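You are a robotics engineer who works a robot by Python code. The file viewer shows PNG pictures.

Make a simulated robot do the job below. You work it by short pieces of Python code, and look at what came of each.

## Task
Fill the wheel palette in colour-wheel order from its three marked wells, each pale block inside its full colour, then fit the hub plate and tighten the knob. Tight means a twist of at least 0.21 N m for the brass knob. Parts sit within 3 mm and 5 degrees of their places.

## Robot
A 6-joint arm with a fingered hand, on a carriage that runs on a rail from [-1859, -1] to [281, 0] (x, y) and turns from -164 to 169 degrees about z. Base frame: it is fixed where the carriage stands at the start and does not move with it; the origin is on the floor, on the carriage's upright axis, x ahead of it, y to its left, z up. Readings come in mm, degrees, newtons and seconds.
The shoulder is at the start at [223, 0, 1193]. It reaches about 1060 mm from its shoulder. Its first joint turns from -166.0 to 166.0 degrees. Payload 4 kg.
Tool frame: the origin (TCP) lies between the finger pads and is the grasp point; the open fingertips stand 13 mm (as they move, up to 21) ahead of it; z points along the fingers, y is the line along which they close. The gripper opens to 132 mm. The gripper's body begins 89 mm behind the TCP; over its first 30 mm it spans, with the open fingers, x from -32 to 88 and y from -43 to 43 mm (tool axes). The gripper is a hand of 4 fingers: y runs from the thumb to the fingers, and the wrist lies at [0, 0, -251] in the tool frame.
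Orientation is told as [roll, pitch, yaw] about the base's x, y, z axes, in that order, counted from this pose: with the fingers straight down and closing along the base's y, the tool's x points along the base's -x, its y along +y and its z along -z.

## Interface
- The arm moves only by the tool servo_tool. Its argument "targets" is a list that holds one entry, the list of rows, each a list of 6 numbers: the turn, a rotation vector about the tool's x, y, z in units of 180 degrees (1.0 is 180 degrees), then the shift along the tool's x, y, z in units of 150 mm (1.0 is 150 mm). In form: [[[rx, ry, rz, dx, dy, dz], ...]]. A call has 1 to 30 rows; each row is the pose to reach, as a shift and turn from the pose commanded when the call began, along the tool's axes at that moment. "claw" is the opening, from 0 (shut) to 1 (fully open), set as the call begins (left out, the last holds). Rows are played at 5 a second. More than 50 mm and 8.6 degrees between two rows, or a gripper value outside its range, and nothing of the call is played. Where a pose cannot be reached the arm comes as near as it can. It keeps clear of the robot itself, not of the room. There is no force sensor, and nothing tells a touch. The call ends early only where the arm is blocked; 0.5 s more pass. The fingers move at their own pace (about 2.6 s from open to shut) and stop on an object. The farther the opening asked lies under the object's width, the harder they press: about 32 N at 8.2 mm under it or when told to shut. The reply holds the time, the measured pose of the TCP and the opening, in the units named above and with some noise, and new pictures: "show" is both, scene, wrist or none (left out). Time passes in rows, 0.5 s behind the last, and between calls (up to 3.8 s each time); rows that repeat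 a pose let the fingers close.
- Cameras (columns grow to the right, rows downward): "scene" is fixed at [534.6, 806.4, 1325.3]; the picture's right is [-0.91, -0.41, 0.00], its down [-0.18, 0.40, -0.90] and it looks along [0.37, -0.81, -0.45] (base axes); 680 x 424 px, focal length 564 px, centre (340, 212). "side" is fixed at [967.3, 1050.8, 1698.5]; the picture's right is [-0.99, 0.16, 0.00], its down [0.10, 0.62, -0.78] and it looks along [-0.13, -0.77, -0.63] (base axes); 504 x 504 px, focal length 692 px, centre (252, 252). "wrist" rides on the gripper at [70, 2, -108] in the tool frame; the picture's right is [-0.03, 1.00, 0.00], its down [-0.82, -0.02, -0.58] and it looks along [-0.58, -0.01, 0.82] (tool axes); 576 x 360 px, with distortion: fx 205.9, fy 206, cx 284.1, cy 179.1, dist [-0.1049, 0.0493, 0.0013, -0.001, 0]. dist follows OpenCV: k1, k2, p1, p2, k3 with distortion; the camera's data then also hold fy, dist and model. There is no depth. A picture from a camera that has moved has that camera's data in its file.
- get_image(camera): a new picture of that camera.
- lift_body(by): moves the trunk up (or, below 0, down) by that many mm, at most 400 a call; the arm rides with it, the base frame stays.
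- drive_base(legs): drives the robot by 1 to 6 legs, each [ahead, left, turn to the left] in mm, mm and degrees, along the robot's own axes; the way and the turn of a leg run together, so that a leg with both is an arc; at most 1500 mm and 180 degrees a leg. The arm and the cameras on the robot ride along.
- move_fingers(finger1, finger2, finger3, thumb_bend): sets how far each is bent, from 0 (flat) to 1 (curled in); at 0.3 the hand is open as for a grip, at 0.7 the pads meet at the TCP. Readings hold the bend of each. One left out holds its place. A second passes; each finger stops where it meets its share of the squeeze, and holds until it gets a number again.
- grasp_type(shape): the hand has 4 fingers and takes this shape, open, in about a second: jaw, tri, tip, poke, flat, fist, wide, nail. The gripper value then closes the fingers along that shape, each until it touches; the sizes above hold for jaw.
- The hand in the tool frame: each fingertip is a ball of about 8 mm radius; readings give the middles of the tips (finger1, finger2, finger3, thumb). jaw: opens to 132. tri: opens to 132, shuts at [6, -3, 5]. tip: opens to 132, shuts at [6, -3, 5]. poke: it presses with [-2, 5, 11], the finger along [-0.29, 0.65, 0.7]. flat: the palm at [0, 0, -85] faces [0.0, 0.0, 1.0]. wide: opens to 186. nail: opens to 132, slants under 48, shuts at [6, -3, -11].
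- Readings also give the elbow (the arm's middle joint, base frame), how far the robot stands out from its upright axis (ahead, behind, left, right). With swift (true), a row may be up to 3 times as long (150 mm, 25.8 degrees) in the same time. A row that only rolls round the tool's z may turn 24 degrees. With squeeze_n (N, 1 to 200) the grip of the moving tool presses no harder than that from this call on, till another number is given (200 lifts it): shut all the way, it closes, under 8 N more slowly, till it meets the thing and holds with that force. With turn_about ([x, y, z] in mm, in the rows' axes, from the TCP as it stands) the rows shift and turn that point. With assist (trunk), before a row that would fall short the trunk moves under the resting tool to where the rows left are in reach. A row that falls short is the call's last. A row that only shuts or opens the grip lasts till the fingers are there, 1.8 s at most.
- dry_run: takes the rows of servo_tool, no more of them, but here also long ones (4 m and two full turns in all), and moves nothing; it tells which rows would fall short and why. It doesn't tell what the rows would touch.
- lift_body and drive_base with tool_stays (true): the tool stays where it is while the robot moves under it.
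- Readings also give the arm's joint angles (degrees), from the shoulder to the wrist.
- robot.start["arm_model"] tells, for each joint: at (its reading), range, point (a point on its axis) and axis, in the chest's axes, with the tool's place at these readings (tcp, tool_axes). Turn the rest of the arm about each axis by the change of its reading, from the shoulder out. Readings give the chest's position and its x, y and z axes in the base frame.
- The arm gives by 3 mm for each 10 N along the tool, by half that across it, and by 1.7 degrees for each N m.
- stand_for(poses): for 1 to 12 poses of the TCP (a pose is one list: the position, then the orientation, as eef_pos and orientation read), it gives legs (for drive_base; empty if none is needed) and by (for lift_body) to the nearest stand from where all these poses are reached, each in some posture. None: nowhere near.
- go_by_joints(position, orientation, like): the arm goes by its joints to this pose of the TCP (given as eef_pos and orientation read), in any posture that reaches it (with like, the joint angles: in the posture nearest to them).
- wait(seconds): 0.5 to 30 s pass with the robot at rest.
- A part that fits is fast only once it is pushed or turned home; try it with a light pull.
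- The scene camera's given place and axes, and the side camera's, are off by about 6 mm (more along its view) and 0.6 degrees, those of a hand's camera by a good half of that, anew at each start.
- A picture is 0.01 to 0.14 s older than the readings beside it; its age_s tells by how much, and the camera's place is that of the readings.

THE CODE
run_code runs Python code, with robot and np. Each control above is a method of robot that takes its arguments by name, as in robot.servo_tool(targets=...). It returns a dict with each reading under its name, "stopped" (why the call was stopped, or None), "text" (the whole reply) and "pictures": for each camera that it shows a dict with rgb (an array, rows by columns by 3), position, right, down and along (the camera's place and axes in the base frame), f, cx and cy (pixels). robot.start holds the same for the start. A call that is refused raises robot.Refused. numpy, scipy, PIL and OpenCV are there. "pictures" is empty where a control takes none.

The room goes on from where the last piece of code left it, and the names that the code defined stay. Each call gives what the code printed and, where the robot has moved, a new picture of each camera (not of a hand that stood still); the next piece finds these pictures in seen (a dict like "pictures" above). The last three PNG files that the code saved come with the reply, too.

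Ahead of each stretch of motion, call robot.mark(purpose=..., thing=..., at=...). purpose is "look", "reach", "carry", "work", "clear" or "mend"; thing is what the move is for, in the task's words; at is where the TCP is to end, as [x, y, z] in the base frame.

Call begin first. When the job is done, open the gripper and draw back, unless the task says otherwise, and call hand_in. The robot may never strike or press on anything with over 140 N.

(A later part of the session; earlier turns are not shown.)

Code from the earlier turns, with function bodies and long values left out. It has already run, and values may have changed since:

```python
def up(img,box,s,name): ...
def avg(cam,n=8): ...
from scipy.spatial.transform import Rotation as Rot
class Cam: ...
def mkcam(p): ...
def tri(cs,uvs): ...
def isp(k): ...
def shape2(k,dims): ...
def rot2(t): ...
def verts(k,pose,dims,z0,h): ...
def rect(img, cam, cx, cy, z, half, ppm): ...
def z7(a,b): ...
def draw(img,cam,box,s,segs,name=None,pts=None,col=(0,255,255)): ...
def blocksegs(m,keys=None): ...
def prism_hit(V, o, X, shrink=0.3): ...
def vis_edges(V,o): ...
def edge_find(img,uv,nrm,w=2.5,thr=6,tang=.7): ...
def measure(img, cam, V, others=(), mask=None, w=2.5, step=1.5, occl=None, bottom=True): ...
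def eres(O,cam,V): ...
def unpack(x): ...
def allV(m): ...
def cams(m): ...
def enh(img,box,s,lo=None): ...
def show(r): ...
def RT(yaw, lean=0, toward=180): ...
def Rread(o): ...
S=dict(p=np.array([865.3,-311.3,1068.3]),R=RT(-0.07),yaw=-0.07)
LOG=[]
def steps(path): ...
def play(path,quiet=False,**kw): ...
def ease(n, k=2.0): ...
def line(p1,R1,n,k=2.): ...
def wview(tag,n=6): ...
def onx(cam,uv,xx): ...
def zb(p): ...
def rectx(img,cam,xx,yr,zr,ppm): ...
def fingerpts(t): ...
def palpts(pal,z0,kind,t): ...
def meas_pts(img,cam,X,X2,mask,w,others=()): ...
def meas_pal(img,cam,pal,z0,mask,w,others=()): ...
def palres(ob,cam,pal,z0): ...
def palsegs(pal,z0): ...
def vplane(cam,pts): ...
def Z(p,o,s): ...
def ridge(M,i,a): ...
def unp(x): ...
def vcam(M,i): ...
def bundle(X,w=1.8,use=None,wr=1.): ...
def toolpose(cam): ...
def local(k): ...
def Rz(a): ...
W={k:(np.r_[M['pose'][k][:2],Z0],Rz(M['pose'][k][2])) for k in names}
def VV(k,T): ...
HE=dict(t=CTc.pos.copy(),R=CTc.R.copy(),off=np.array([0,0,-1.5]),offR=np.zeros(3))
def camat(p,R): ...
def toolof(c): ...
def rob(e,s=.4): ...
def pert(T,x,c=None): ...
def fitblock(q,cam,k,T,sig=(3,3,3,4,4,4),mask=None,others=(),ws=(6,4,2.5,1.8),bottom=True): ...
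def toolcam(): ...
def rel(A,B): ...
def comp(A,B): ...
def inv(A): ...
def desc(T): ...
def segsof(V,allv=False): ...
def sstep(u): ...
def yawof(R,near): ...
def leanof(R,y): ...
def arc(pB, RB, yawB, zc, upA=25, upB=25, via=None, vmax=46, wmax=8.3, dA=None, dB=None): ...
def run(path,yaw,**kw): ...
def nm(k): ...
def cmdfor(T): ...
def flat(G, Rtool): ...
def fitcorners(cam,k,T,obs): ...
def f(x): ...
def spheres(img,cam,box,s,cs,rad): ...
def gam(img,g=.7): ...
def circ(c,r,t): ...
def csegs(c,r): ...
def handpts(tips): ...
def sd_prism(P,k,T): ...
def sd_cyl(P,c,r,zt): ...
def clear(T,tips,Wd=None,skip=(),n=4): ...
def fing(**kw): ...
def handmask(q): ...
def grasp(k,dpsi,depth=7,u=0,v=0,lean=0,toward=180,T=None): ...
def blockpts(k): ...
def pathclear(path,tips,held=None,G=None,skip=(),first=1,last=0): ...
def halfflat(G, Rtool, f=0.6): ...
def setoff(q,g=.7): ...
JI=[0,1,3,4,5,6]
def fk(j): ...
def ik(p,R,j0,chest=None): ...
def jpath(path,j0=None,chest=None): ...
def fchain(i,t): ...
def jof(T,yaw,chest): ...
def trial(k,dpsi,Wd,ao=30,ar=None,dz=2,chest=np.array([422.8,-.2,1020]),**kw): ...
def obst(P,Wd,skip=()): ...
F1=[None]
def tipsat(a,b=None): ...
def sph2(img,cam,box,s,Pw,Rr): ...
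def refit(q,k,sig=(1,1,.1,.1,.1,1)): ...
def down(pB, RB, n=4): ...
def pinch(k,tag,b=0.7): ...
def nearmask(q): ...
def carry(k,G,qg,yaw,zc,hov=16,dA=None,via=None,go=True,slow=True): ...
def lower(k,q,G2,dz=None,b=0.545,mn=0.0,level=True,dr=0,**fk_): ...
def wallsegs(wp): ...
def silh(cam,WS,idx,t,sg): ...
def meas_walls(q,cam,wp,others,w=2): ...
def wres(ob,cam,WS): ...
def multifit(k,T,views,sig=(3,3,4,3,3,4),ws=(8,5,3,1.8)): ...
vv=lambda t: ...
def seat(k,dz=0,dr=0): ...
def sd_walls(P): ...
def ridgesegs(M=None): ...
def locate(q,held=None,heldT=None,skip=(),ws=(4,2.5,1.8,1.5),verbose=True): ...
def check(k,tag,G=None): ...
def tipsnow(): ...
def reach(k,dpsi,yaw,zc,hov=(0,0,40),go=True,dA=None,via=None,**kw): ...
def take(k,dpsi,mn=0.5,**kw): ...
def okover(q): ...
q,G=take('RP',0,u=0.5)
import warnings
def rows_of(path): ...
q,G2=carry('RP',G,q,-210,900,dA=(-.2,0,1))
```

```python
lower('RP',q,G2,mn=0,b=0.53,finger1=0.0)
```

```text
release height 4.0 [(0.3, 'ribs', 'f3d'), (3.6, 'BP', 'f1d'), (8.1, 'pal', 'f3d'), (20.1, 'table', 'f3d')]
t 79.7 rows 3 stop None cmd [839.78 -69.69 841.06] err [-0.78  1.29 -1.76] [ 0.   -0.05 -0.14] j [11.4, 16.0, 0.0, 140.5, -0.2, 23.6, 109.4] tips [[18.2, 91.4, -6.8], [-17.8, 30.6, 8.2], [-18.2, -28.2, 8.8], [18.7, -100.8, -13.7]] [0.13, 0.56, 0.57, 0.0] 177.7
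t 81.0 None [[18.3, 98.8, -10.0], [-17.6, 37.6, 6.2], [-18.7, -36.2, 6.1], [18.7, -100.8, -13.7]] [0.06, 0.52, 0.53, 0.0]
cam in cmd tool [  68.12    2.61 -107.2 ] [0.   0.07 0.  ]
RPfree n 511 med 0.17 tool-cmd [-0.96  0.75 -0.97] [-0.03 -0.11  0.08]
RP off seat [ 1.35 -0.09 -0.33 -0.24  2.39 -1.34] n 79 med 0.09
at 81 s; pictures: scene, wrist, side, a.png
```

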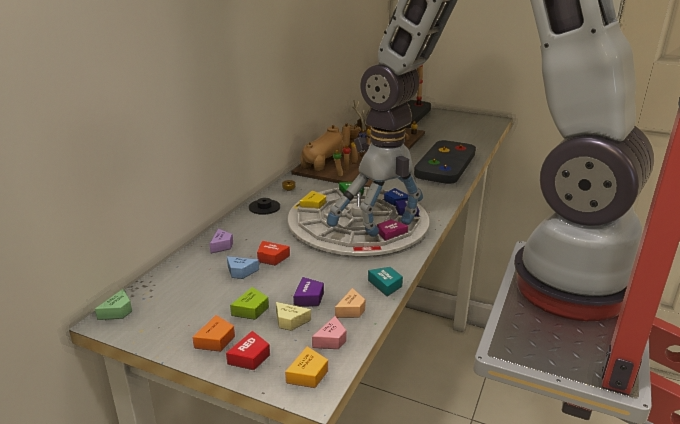

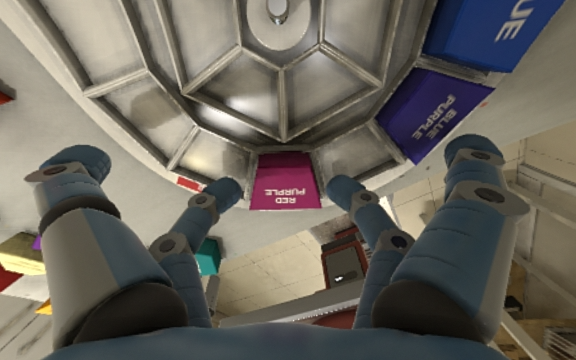

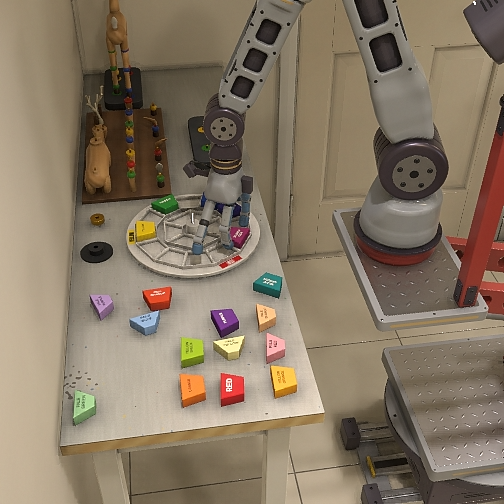

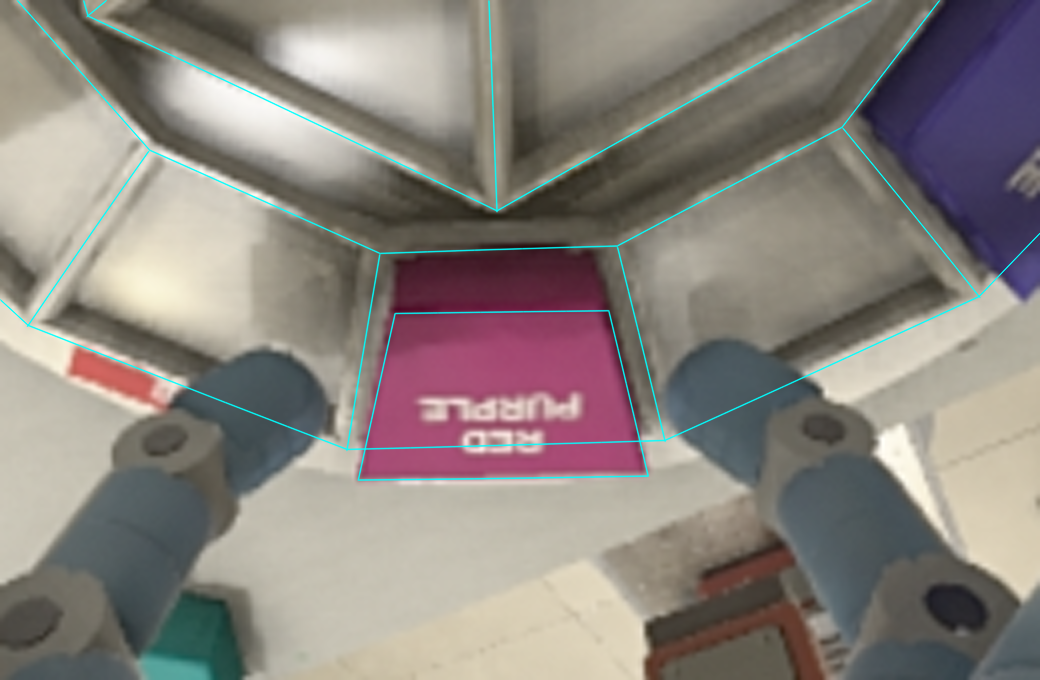

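```python
F1[0]=None
def tipsat(a,b=None,z=7.8): return [[18,102,-13.3],[-18,a,z],[-18,-(a if b is None else b),z],[18.5,-101,-13.7]]
CH=np.array(LOG[-1][2]['chest position']); Wd=dict(W)
for k,d,kw in [('BG',90,dict(lean=5,toward=-34)),('RO',90,{}),('YG',-90,{}),('YO',-90,{}),('O',-90,{}),('R',-90,{}),('P',90,{})]:
    trial(k,d,Wd,ao=34,ar=30,dz=2.5,chest=CH,depth=6,**kw)
W2=dict(Wd)
for k,d,dz in [('pG',0,2),('pP',0,2),('pO',180,2),('pY',0,13),('pR',180,13),('pB',0,13)]:
    trial(k,d,W2,ao=34,ar=30,dz=dz,chest=CH,depth=5,lean=2*(k=='pG'))
```

```text
BG 90 {'depth': 6, 'lean': 5, 'toward': -34} yaw -214 0 [-10.  16. 146.   9.  22. 126.] [  30.   23.  129.    6.   24. -125.] 
  pick [(4.8, 'P', 'thd'), (6.5, 'table', 'f3d'), (19.5, 'pO', 'f3d'), (34.2, 'pal', 'f1d')] 
  put  [(0.5, 'ribs', 'f2d'), (9.0, 'pal', 'f3d'), (18.3, 'B', 'f2d'), (18.5, 'G', 'f2d')]
RO 90 {'depth': 6} yaw 4 -180 [-10.  29. 119.  -0.  32. -83.] [  2.  23. 128.   0.  29.  88.] 
  pick [(-4.6, 'pB', 'f2d'), (6.5, 'table', 'f2d'), (10.8, 'ribs', 'thd'), (14.3, 'YG', 'f1d')] 
  put  [(0.6, 'ribs', 'f2d'), (9.0, 'pal', 'f2d'), (19.8, 'boss', 'f1d'), (21.0, 'table', 'f2d')]
YG -90 {'depth': 6} yaw -94 -120 [-30.  32. 114.   0.  34.  33.] [ 16.  31. 111.  -0.  37.  14.] 
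  pick [(-2.8, 'pY', 'f3d'), (6.5, 'table', 'f2d'), (21.1, 'pR', 'thd'), (27.2, 'YO', 'thd')] 
  put  [(0.6, 'ribs', 'f3d'), (9.0, 'pal', 'f2d'), (17.5, 'G', 'f3d'), (18.7, 'Y', 'f3d')]
YO -90 {'depth': 6} yaw -92 -60 [-49.  27. 124.   0.  29.  51.] [  5.  28. 118.  -0.  34. -36.] 
  pick [(6.5, 'table', 'f2d'), (7.6, 'R', 'f1d'), (29.3, 'O', 'f1d'), (40.7, 'pR', 'f2d')] 
  put  [(0.6, 'ribs', 'f3d'), (9.0, 'pal', 'f2d'), (17.6, 'Y', 'f3d'), (20.3, 'boss', 'thd')]
O -90 {'depth': 6} yaw -90 -30 [-37.  36. 105.   0.  39.  36.] [  2.  24. 125.  -0.  31. -62.] 
  pick [(-0.5, 'R', 'f3d'), (6.5, 'table', 'f2d'), (51.3, 'pG', 'f1d'), (55.9, 'pY', 'f3d')] 
  put  [(3.9, 'ribs', 'f3d'), (9.0, 'pal', 'f2d'), (17.7, 'YO', 'f3d'), (17.9, 'RO', 'f3d')]
R -90 {'depth': 6} yaw -97 30 [-42.  32. 113.   0.  35.  49.] [   6.   16.  141.   -0.   23. -126.] 
  pick [(6.5, 'table', 'f2d'), (53.6, 'pR', 'f3d'), (67.8, 'pY', 'f2d'), (108.2, 'pG', 'f1d')] 
  put  [(3.9, 'ribs', 'f3d'), (9.0, 'pal', 'f2d'), (17.7, 'RO', 'f3d'), (18.9, 'RP', 'f3d')]
P 90 {'depth': 6} yaw -257 -90 [-22.  23. 131.  -0.  26. 188.] [ 17.  14. 144.  -0.  22. -17.] 
  pick [(6.5, 'table', 'f2d'), (11.8, 'pO', 'f2d'), (14.1, 'pB', 'thd'), (37.6, 'pY', 'f3d')] 
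  put  [(3.9, 'ribs', 'f2d'), (9.0, 'pal', 'f2d'), (18.3, 'BP', 'f2d'), (19.1, 'RP', 'f2d')]
pG 0 {'depth': 5, 'lean': 2} yaw 0 -60 [-29.  49.  79.  -1.  51. -60.] [ 16.  23. 127.  -3.  28. -44.] 
  pick [(7.5, 'table', 'f3d'), (8.1, 'wall', 'box'), (72.8, 'pB', 'thd'), (94.1, 'pP', 'thd')] 
  put  [(2.6, 'ribs', 'f3d'), (9.1, 'YO', 'f1d'), (9.5, 'BP', 'thd'), (9.5, 'pal', 'f3d')]
pP 0 {'depth': 5, 'lean': 0} yaw 20 -180 [  -8.   38.  100.   -0.   42. -102.] [ 16.  21. 132.   0.  28.  74.] 
  pick [(7.5, 'table', 'f2d'), (8.8, 'pB', 'f1d'), (29.9, 'wall', 'box'), (37.7, 'hub', 'thd')] 
  put  [(2.6, 'ribs', 'f2d'), (9.5, 'pal', 'f2d'), (10.4, 'BG', 'f1d'), (10.8, 'RO', 'thd')]
pO 180 {'depth': 5, 'lean': 0} yaw -183 -120 [-28.  19. 139.   0.  22. 121.] [  8.  24. 125.   0.  31.  22.] 
  pick [(1.8, 'pR', 'f3d'), (7.5, 'table', 'f2d'), (23.1, 'pY', 'thd'), (47.2, 'pal', 'f1d')] 
  put  [(2.6, 'ribs', 'f2d'), (9.5, 'pal', 'f2d'), (12.9, 'Y', 'f1d'), (13.2, 'R', 'thd')]
pY 0 {'depth': 5, 'lean': 0} yaw -84 0 [-34.  26. 124.   0.  29.  28.] [  14.   23.  125.   -0.   32. -105.] 
  pick [(7.5, 'table', 'f2d'), (14.1, 'pR', 'thd'), (100.9, 'pB', 'f2m'), (178.1, 'wall', 'f1d')] 
  put  [(0.3, 'pG', 'f3d'), (0.3, 'pO', 'f2d'), (12.8, 'ribs', 'f2d'), (20.5, 'pal', 'f2d')]
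pR 180 {'depth': 5, 'lean': 0} yaw -190 -60 [-38.  22. 133.   0.  25. 137.] [  9.  18. 134.  -0.  28. -39.] 
  pick [(7.5, 'table', 'f2d'), (117.7, 'pal', 'f1d'), (132.4, 'ribs', 'f1d'), (136.3, 'R', 'f1d')] 
  put  [(0.3, 'pO', 'f2d'), (0.3, 'pP', 'f3d'), (12.9, 'ribs', 'f2d'), (20.5, 'pal', 'f2d')]
pB 0 {'depth': 5, 'lean': 0} yaw -75 -120 [-18.  34. 108.  -0.  37.   4.] [ 18.  21. 129.  -0.  30.  12.] 
  pick [(7.5, 'table', 'f2d'), (45.6, 'wall', 'f1d'), (109.8, 'pal', 'f3m'), (123.1, 'ribs', 'f3m')] 
  put  [(0.3, 'pG', 'f2d'), (0.3, 'pP', 'f3d'), (12.8, 'ribs', 'f3d'), (20.5, 'pal', 'f2d')]
at 81 s; pictures: none, as the robot has not moved
```

```python
for k,d in [('RO',90),('YG',-90),('O',-90)]:
    best=[]
    for u in (0,1,2,3,4,5):
        for v in (-4,-2,0,2,4):
            for a in (30.5,32):
                cl=clear(grasp(k,d,depth=5.5,u=u,v=v),tipsat(a,z=5.7),n=1); best.append((cl[0][0]-.15*abs(v),u,v,a,cl[0]))
    print(k,sorted(best,reverse=True)[:3])
HE['off']=np.array([-0.8,0.6,-.8])
kw=dict(lean=6,toward=-34)
reach('BG',90,-214,885,go=False,**kw)
Tg=grasp('BG',90,depth=6,**kw); pG_,RG_=cmdfor(Tg); path=arc(pG_+[0,0,40],RG_,-214,885,upA=24,upB=3); print(robot.dry_run(targets=[rows_of(path+[(pG_,RG_)])])['text'])
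```

```text
RO [(1.4, 2, -4, 30.5, (2.0, 'RO', 'f2d')), (1.2, 4, 0, 32, (1.2, 'pB', 'f2d')), (1.2, 4, -2, 32, (1.5, 'RO', 'f2d'))]
YG [(2.4, 2, 4, 32, (3.0, 'pY', 'f3d')), (2.4, 1, 4, 30.5, (3.0, 'YG', 'f3d')), (2.2, 3, 2, 32, (2.5, 'YG', 'f3d'))]
O [(3.5, 2, 0, 32, (3.5, 'O', 'f3d')), (3.2, 2, -2, 32, (3.5, 'O', 'f3d')), (3.0, 2, 2, 32, (3.3, 'R', 'f3d'))]
rows 9 clear (12.4, 'RP', 'f2d', 1) at grip [(4.2, 'P', 'thd'), (8.0, 'table', 'f2d'), (18.5, 'pO', 'f3d'), (32.0, 'pal', 'f1d')] jmin [-10.   7. 139.  -0.  26. 109.] jmax [ 12.  15. 144.   8.  34. 127.]
every row is in reach
fingertips at the last pose, as now bent (base frame): [[752.0, -25.0, 831.0], [756.0, 48.0, 819.0], [797.0, 108.0, 819.0], [866.0, 140.0, 835.0]]
at 81 s; pictures: scene, wrist, side
```

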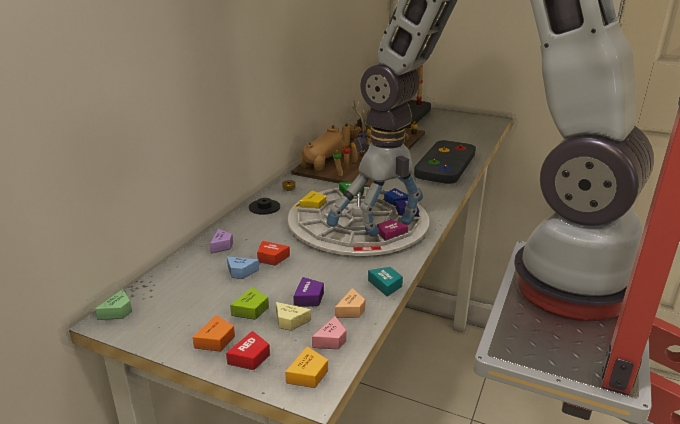

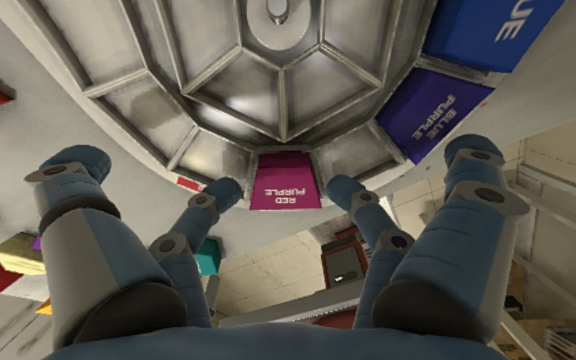

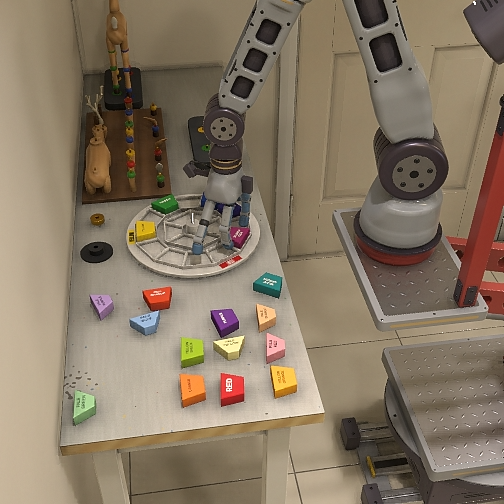

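```python
def grab(k,dpsi,yaw,zc,dA=None,via=None,b=0.7,**kw):
    kw.setdefault('depth',6)
    Tg=grasp(k,dpsi,**kw); pG_,RG_=cmdfor(Tg); yaw=yawof(RG_,yaw)
    path=arc(pG_,RG_,yaw,zc,upA=24,upB=24,dA=dA,via=via); pc=pathclear(path,tipsnow(),first=1); J=jpath(path)
    print('rows',len(path),'clear',pc,'at grip',clear(Tg,tipsnow()),'jmin',J.min(0)[JI].round(),'jmax',J.max(0)[JI].round())
    assert pc[0]>2.5 and J[:,3].max()<146 and np.abs(J[:,6]).max()<170
    robot.mark(purpose='reach',thing=nm(k),at=[float(v) for v in pG_])
    r=run(path,yaw)
    return pinch(k,k+'grip',b)
def okgrip(q,G):
    t=[inv(G)[0]+G[1].T@np.array(t) for t in q['read']['fingertips'][1:3]]
    return all(10.5<a[2]<16.2 for a in t) and np.linalg.norm(t[0]-t[1])<54.5
q,G=grab('BG',90,-214,882,**kw)
if okgrip(q,G):
    q,G2=carry('BG',G,q,0,905)
    if okover(q): lower('BG',q,halfflat(G2,q['tool'][1],.5),mn=0,b=0.56)
```

```text
rows 9 clear (4.1, 'P', 'thd', 8) at grip [(4.2, 'P', 'thd'), (8.0, 'table', 'f2d'), (9.7, 'BG', 'f3d'), (18.5, 'pO', 'f3d')] jmin [-10.   8. 139.  -0.  23. 109.] jmax [ 12.  17. 145.  11.  33. 126.]
t 83.5 rows 9 stop None cmd [792.89  67.93 823.77] err [-0.19  0.77  1.23] [ 0.14 -0.12 -0.08] j [-9.8, 16.5, 0.0, 145.1, 11.1, 23.1, 123.6] tips [[17.2, 102.3, -12.4], [-18.1, 36.4, 4.2], [-18.1, -35.7, 5.4], [18.7, -100.8, -13.7]] [0.0, 0.53, 0.53, 0.0] 189.3
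t 84.8 None [[17.2, 102.3, -12.4], [-18.4, 28.2, 7.3], [-18.4, -27.3, 7.8], [18.7, -100.8, -13.7]] [0.0, 0.57, 0.58, 0.0]
cam in cmd tool [  68.91    2.91 -110.31] [ 0.15 -0.09  0.09]
BGgrip n 292 med 0.22 tool-cmd [0.38 0.57 1.05] [ 0.01 -0.08  0.05]
moved [-0.05 -0.7   0.53 -0.93  0.33  0.36] 181 0.21 in hand [-16.29   0.78  23.25 173.01  -0.34 -90.38]
tips in block [array([-27.5 ,   0.36,  15.95]), array([28.  ,  0.01, 15.73])]
at 85 s; pictures: scene, wrist, side, b.png
```

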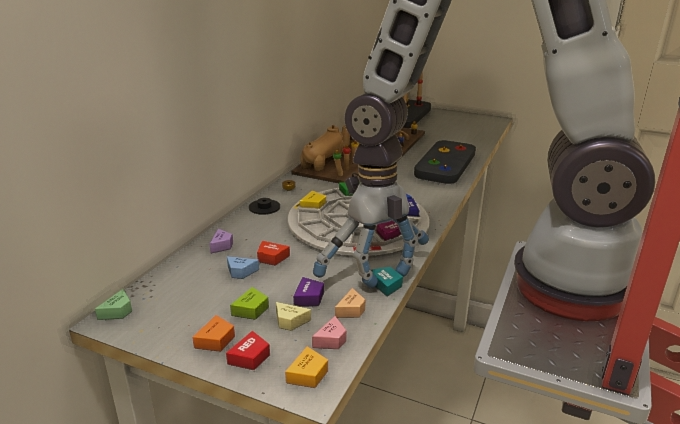

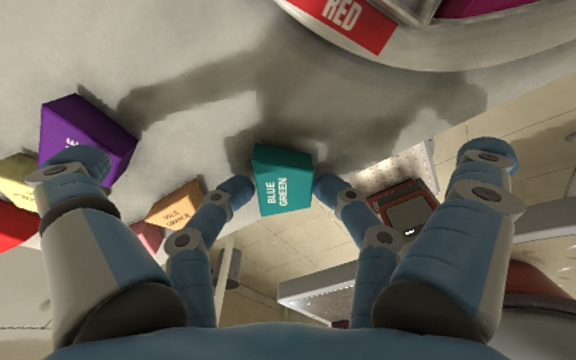

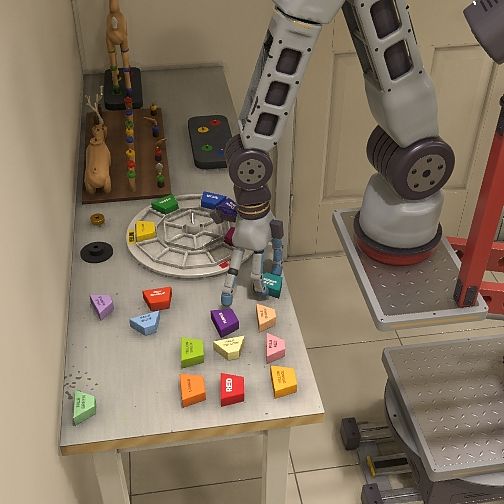

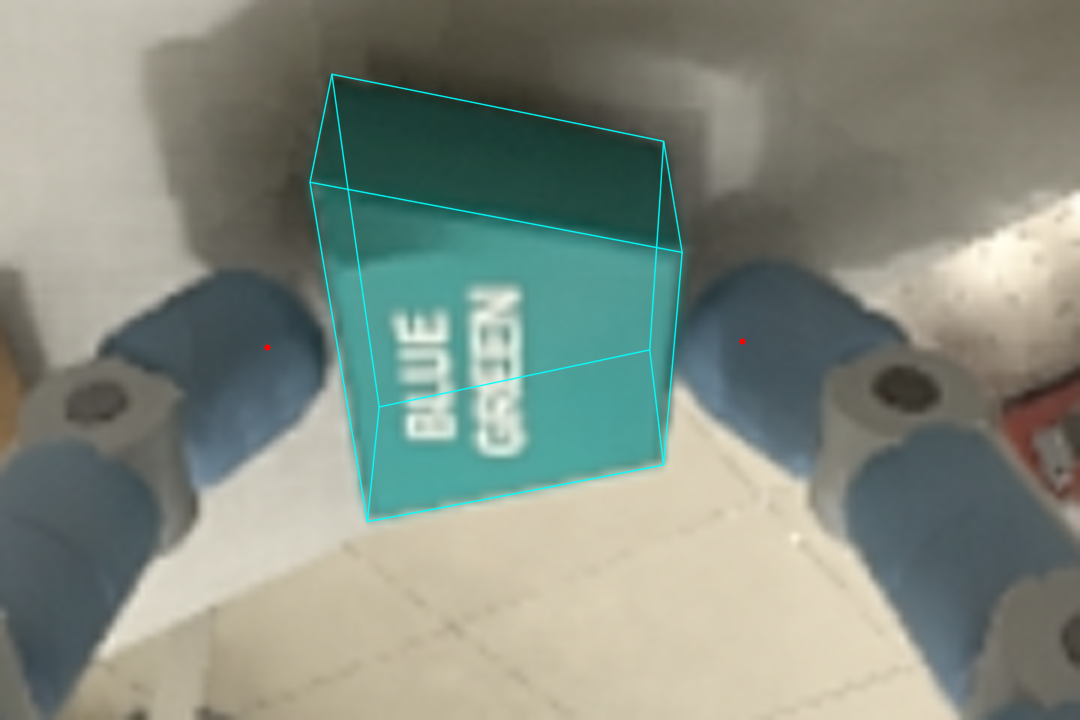

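```python
def regrip_view(k,tag):
    q=wview(tag,3); q['mask']=handmask(q); c=locate(q,skip=[k])
    G0=rel(q['tool'],W[k]); G,inf=fitblock(q,toolcam(),k,G0,sig=(3,3,1,1.5,1.5,4),ws=(5,3,1.8),mask=nearmask(q)); print('moved',inf['x'],inf['n'],round(inf['med'],2),'in hand',desc(G))
    print('tips in block',[inv(G)[0]+G[1].T@np.array(t) for t in q['read']['fingertips'][1:3]]); return q,G
r=run([(S['p']-[0,0,2.2],S['R'])],-214)
q,G=regrip_view('BG','BGgrip2')
if okgrip(q,G):
    q,G2=carry('BG',G,q,0,905)
    if okover(q): lower('BG',q,halfflat(G2,q['tool'][1],.5),mn=0,b=0.56)
```

```text
t 85.3 rows 1 stop None cmd [792.89  67.93 821.57] err [-0.59  0.57  0.93] [ 0.14 -0.12 -0.08] j [-9.7, 16.7, 0.0, 145.2, 11.4, 22.9, 123.3] tips [[17.2, 102.3, -12.4], [-17.7, 26.4, 8.1], [-17.8, -24.7, 7.7], [18.7, -100.8, -13.7]] [0.0, 0.59, 0.59, 0.0] 189.3
cam in cmd tool [  68.8     2.44 -109.49] [ 0.17 -0.13  0.14]
BGgrip2 n 288 med 0.21 tool-cmd [-0.23  0.28  2.05] [ 0.03 -0.06  0.03]
moved [-0.12 -0.43  0.87 -2.52 -0.69  0.17] 186 0.24 in hand [-15.93  -0.01  21.66 171.38   0.68 -90.33]
tips in block [array([-26.23,  -0.17,  14.  ]), array([24.87, -0.33, 13.77])]
rows 30 clear (7.4, 'B', 'held', 29) jmin [ -10.    5.  128.    3.   23. -126.] jmax [ 30.  21. 145.  11.  37. 125.]
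t 91.7 rows 30 stop None cmd [ 888.75 -207.24  851.55] err [-2.45  0.14  0.15] [ 0.18  0.14 -0.32] j [30.0, 20.8, 0.0, 128.8, 6.7, 25.5, -125.5] tips [[17.2, 102.3, -12.4], [-17.7, 26.4, 8.1], [-17.8, -24.7, 7.7], [18.7, -100.8, -13.7]] [0.0, 0.58, 0.59, 0.0] 189.3
cam in cmd tool [  74.03    2.79 -108.5 ] [-0.07  0.16  0.2 ]
slip [-0.34 -0.06 -1.43  2.82  0.91 -0.07] 184 0.18
BGover n 491 med 0.2 tool-cmd [-0.88  0.1  -0.71] [-0.05 -0.14 -0.07]
block vs hover [ 0.19 -0.12 -1.34  0.29  0.17 -0.24]
tips in block [array([-25.88,  -0.19,  15.03]), array([25.22, -0.28, 15.61])]
release height 1.0 [(0.5, 'ribs', 'f2d'), (8.3, 'pal', 'f2d'), (16.3, 'B', 'f2d'), (17.7, 'G', 'f2d')]
t 92.7 rows 3 stop None cmd [ 888.94 -207.18  837.9 ] err [-0.64 -0.02 -0.3 ] [0.13 0.13 0.1 ] j [29.9, 22.6, 0.0, 129.2, 7.4, 23.4, -126.6] tips [[17.2, 102.3, -12.4], [-17.7, 26.4, 8.1], [-17.8, -24.7, 7.7], [18.7, -100.8, -13.7]] [0.0, 0.58, 0.59, 0.0] 189.3
t 94.0 None [[17.2, 102.3, -12.4], [-18.3, 32.1, 5.9], [-18.5, -30.8, 6.1], [18.7, -100.8, -13.7]] [0.0, 0.56, 0.56, 0.0]
cam in cmd tool [  71.03    1.76 -108.32] [-0.21  0.11 -0.11]
BGfree n 464 med 0.32 tool-cmd [-0.46  0.56 -0.63] [ 0.03 -0.06  0.34]
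BG off seat [-0.58  0.09  0.38  0.09 -0.13 -0.22] n 130 med 0.15
at 94 s; pictures: scene, wrist, side, b.png, a.png
```

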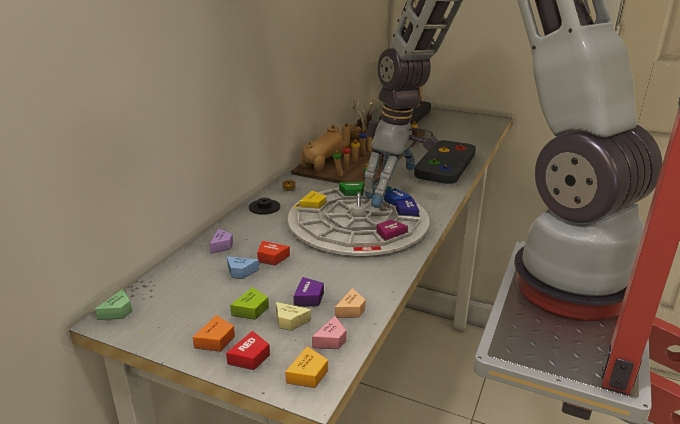

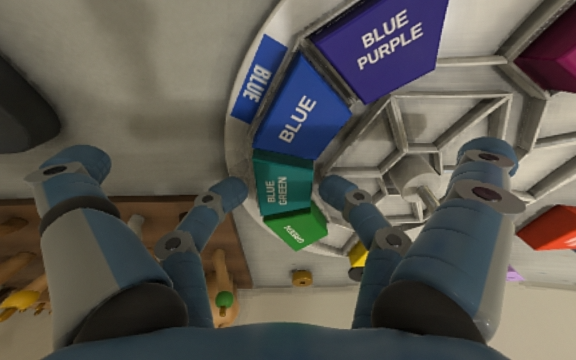

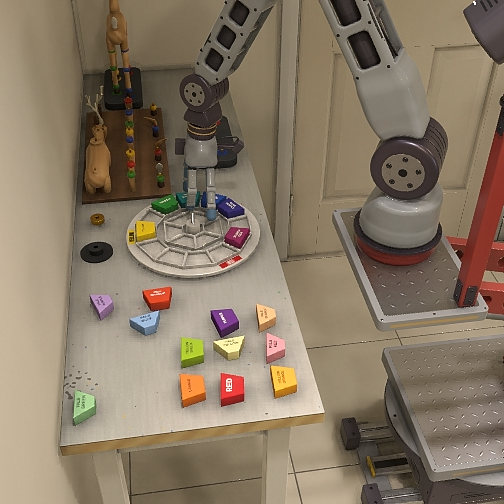

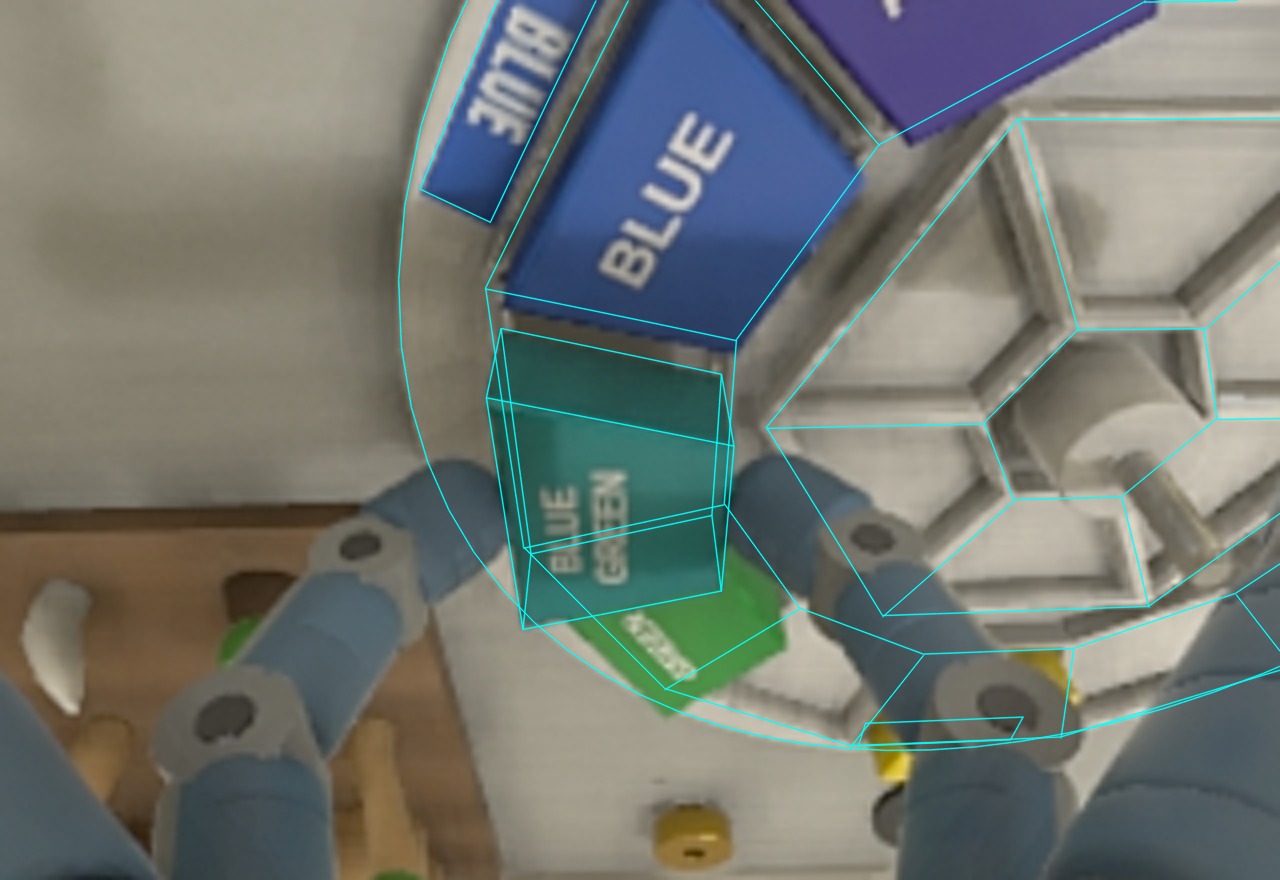

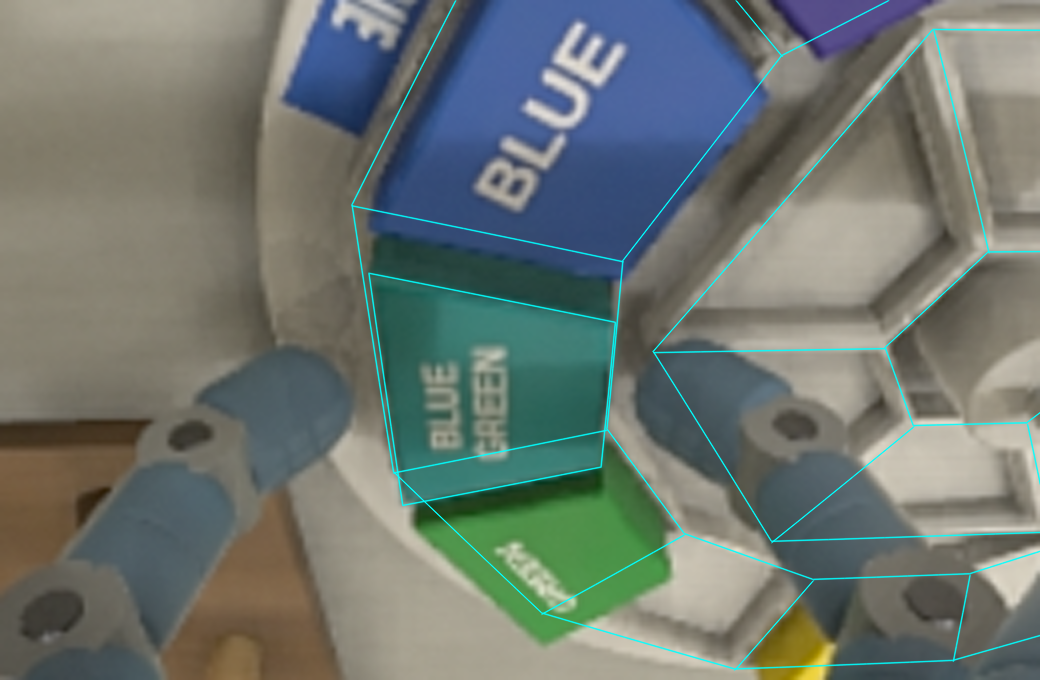

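```python
HE['off']=np.array([-0.6,0.5,-.3])
q=reach('RO',90,4,900,hov=(0,0,36),u=3,v=-2); print('pB',refit(q,'pB')['x'])
for u in (2,3,4): print(u,clear(grasp('RO',90,depth=6,u=u,v=-2),tipsnow()))
q,G=take('RO',90,u=3,v=-2,mn=0)
```

```text
rows 13 clear (11.6, 'BG', 'f3d', 1) at grip [(0.4, 'pB', 'f2d'), (8.2, 'table', 'f3d'), (12.9, 'ribs', 'thd'), (15.9, 'YG', 'f1d')] jmin [ -10.   15.  118.   -0.   25. -126.] jmax [ 30.  25. 129.   7.  40. -84.]
t 97.1 rows 13 stop None cmd [970.74  82.86 861.18] err [-1.84  1.54  0.32] [-0.11 -0.06  0.13] j [-10.4, 25.2, 0.0, 118.3, -0.2, 36.6, -83.3] tips [[17.2, 102.3, -12.4], [-18.2, 30.7, 4.5], [-17.6, -30.0, 4.9], [18.7, -100.8, -13.7]] [0.0, 0.56, 0.56, 0.0] 189.3
cam in cmd tool [  72.68    3.1  -108.33] [ 0.08 -0.06 -0.17]
ROhover n 765 med 0.2 tool-cmd [-1.03  1.22 -0.03] [-0.17 -0.04  0.22]
refit [ 0.65 -0.15  0.01  0.01 -0.    0.05] 152
pB [ 0.57 -0.39 -0.01 -0.   -0.    0.06]
2 [(1.0, 'pB', 'f2d'), (2.2, 'RO', 'f2d'), (9.4, 'table', 'f3d'), (12.8, 'ribs', 'thd')]
3 [(1.2, 'RO', 'f2d'), (1.9, 'pB', 'f2d'), (9.4, 'table', 'f3d'), (13.3, 'ribs', 'thd')]
4 [(0.2, 'RO', 'f2d'), (2.7, 'pB', 'f2d'), (9.4, 'table', 'f3d'), (13.9, 'ribs', 'thd')]
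[(1.9, 'pB', 'f2d'), (9.4, 'table', 'f3d'), (13.3, 'ribs', 'thd'), (16.0, 'pal', 'thd')] (1.1, 'RO', 'f2d', 3)
t 98.4 rows 4 stop None cmd [970.98  81.61 824.96] err [ 0.82 -0.51 -2.26] [-0.21 -0.06  0.08] j [-10.2, 29.3, 0.0, 119.1, -0.2, 31.7, -83.6] tips [[17.2, 102.3, -12.4], [-18.2, 30.7, 4.5], [-17.6, -30.0, 4.9], [18.7, -100.8, -13.7]] [0.0, 0.56, 0.56, 0.0] 189.3
t 99.6 None [[17.2, 102.3, -12.4], [-17.4, 28.4, 9.3], [-18.3, -24.5, 7.7], [18.7, -100.8, -13.7]] [0.0, 0.57, 0.6, 0.0]
cam in cmd tool [  70.12    2.85 -107.05] [ 0.02 -0.11 -0.22]
ROgrip n 411 med 0.18 tool-cmd [ 0.05  0.45 -0.86] [-0.19 -0.03  0.2 ]
moved [ 1.97  0.05 -0.05  0.   -0.11  0.29] 182 0.15 in hand [ -19.06    1.73   21.22 -179.86   -0.07  -90.2 ]
tips in block [array([-26.69,  -1.54,  11.9 ]), array([26.21, -0.82, 13.56])]
at 100 s; pictures: scene, wrist, side, b.png
```

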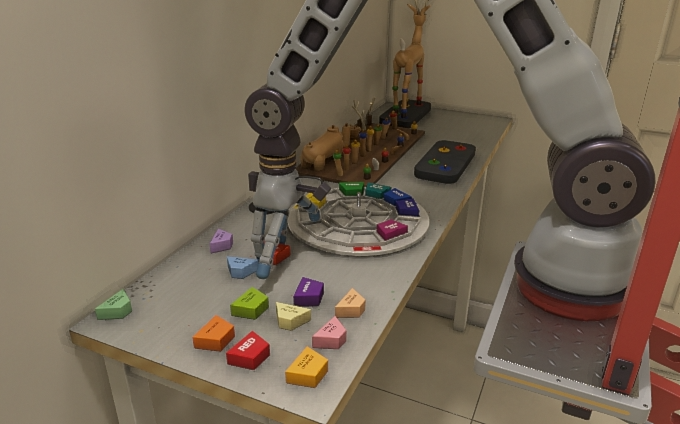

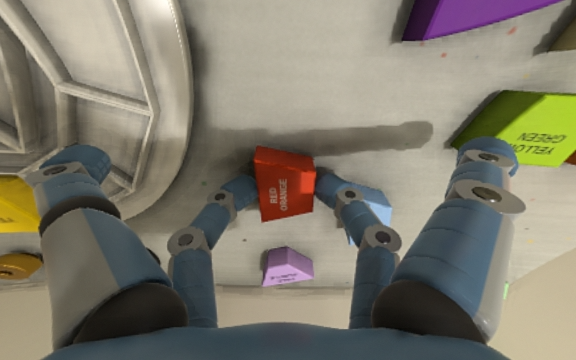

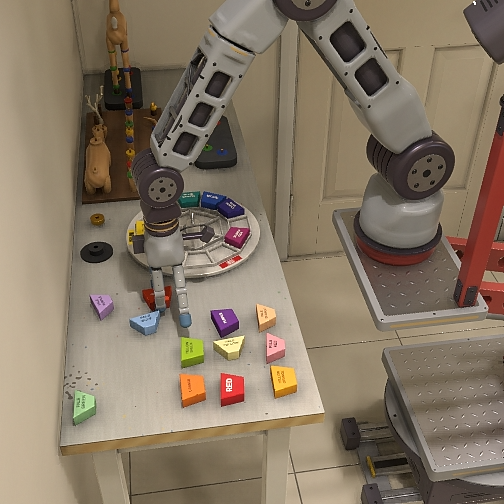

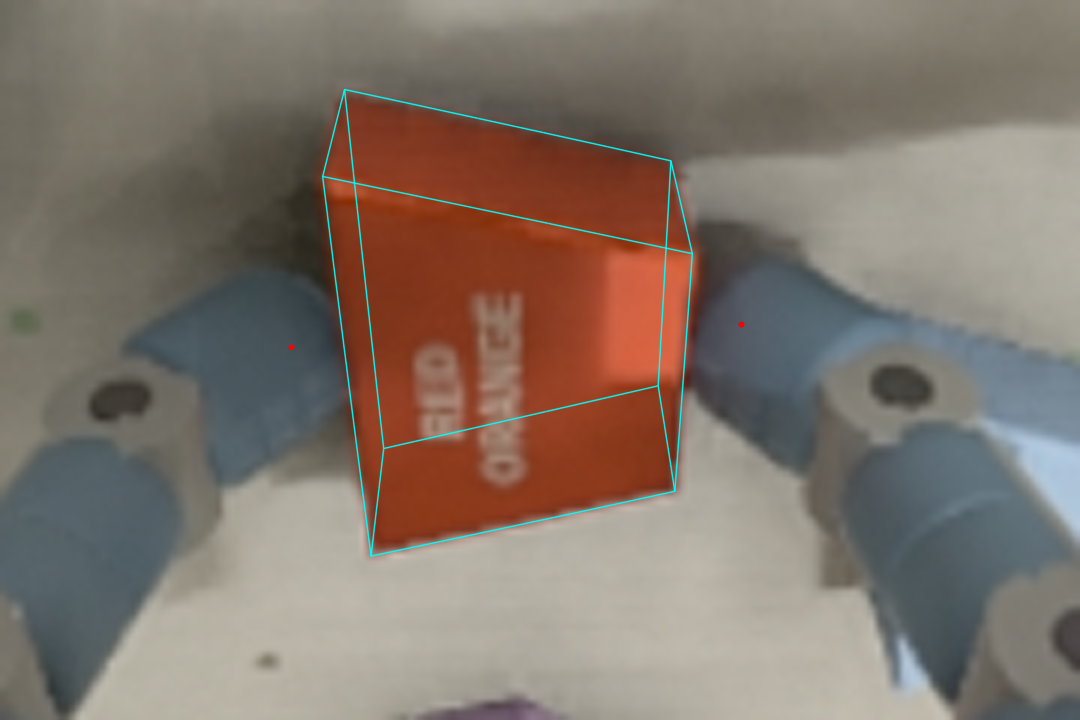

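```python
HE['off']=np.array([-0.6,0.4,-.6])
q,G2=carry('RO',G,q,-180,895)
assert okover(q)
x=lower('RO',q,halfflat(G2,q['tool'][1],.5),mn=0,b=0.555); assert np.abs(x[:3]).max()<2
HE['off']=np.array([-0.6,0.9,-.5])
q=reach('YG',-90,-94,895,hov=(0,0,36),u=2,v=2.5); print('pY',refit(q,'pY')['x'])
for u in (1,2,3,4): print(u,clear(grasp('YG',-90,depth=6,u=u,v=2.5),tipsnow()))
```

```text
rows 26 clear (8.3, 'ribs', 'held', 25) jmin [-10.  18. 118.   0.  32. -84.] jmax [  2.  29. 127.   0.  40.  88.]
t 105.5 rows 26 stop None cmd [926.15 -11.44 852.76] err [-0.75  1.24  0.14] [0.12 0.09 0.42] j [1.5, 21.3, 0.0, 127.3, 0.6, 31.5, 87.8] tips [[17.2, 102.3, -12.4], [-18.6, 26.9, 9.7], [-17.9, -22.4, 7.8], [18.7, -100.8, -13.7]] [0.0, 0.57, 0.6, 0.0] 189.3
cam in cmd tool [  68.43    1.36 -107.57] [ 0.19 -0.1  -0.31]
slip [-0.02  0.28 -0.61 -0.95  0.35 -0.02] 171 0.25
ROover n 711 med 0.21 tool-cmd [-0.94  0.98 -0.72] [0.21 0.01 0.28]
block vs hover [ 0.52  0.41 -0.69 -0.79  0.03  0.16]
tips in block [array([-25.14,  -0.57,  11.94]), array([24.14, -1.45, 14.19])]
release height 3.5 [(0.2, 'ribs', 'f2d'), (7.8, 'pal', 'f2d'), (19.5, 'boss', 'f1d'), (19.8, 'table', 'f2d')]
t 106.5 rows 3 stop None cmd [926.72 -11.91 840.92] err [-2.02  1.91 -0.42] [-0.09 -0.07  0.4 ] j [1.5, 22.8, 0.0, 127.6, 0.7, 29.7, 87.7] tips [[17.2, 102.3, -12.4], [-18.6, 26.9, 9.7], [-17.9, -22.4, 7.8], [18.7, -100.8, -13.7]] [0.0, 0.57, 0.6, 0.0] 189.3
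t 107.7 None [[17.2, 102.3, -12.4], [-17.3, 33.8, 6.4], [-17.9, -32.2, 4.5], [18.7, -100.8, -13.7]] [0.0, 0.54, 0.56, 0.0]
cam in cmd tool [  67.45   -0.07 -108.19] [-0.15  0.02 -0.36]
ROfree n 546 med 0.19 tool-cmd [-1.16  0.8  -0.28] [-0.04 -0.05  0.28]
RO off seat [-0.17 -0.35  0.31 -0.45 -0.15 -0.39] n 128 med 0.19
rows 15 clear (12.2, 'RO', 'f2d', 1) at grip [(2.2, 'pY', 'f3d'), (7.9, 'table', 'f2d'), (23.5, 'pR', 'thd'), (28.0, 'YO', 'thd')] jmin [-30.  17. 112.   0.  31.  33.] jmax [  2.  28. 127.   1.  42.  88.]
t 111.2 rows 15 stop None cmd [943.22 248.8  861.38] err [-2.02 -0.3  -0.58] [ 0.13  0.34 -0.1 ] j [-29.6, 28.2, 0.0, 112.6, 0.5, 39.5, 32.9] tips [[17.2, 102.3, -12.4], [-18.0, 33.6, 5.6], [-18.4, -33.1, 5.1], [18.7, -100.8, -13.7]] [0.0, 0.55, 0.55, 0.0] 189.3
cam in cmd tool [  69.62   -0.62 -108.23] [0.23 0.16 0.03]
YGhover n 911 med 0.18 tool-cmd [-1.2   0.41  0.06] [0.18 0.13 0.11]
refit [ 0.02  0.15 -0.01 -0.01  0.   -0.95] 153
pY [-0.11 -0.08 -0.02  0.01 -0.01 -0.04]
1 [(1.0, 'pY', 'f3d'), (5.6, 'YG', 'f3d'), (8.7, 'table', 'f2d'), (23.8, 'pR', 'thd')]
2 [(1.6, 'pY', 'f3d'), (4.6, 'YG', 'f3d'), (8.7, 'table', 'f2d'), (24.6, 'pR', 'thd')]
3 [(2.3, 'pY', 'f3d'), (3.6, 'YG', 'f3d'), (8.7, 'table', 'f2d'), (25.4, 'pR', 'thd')]
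4 [(2.6, 'YG', 'f3d'), (3.0, 'pY', 'f3d'), (8.7, 'table', 'f2d'), (26.2, 'pR', 'thd')]
at 111 s; pictures: scene, wrist, side, b.png, a.png
```

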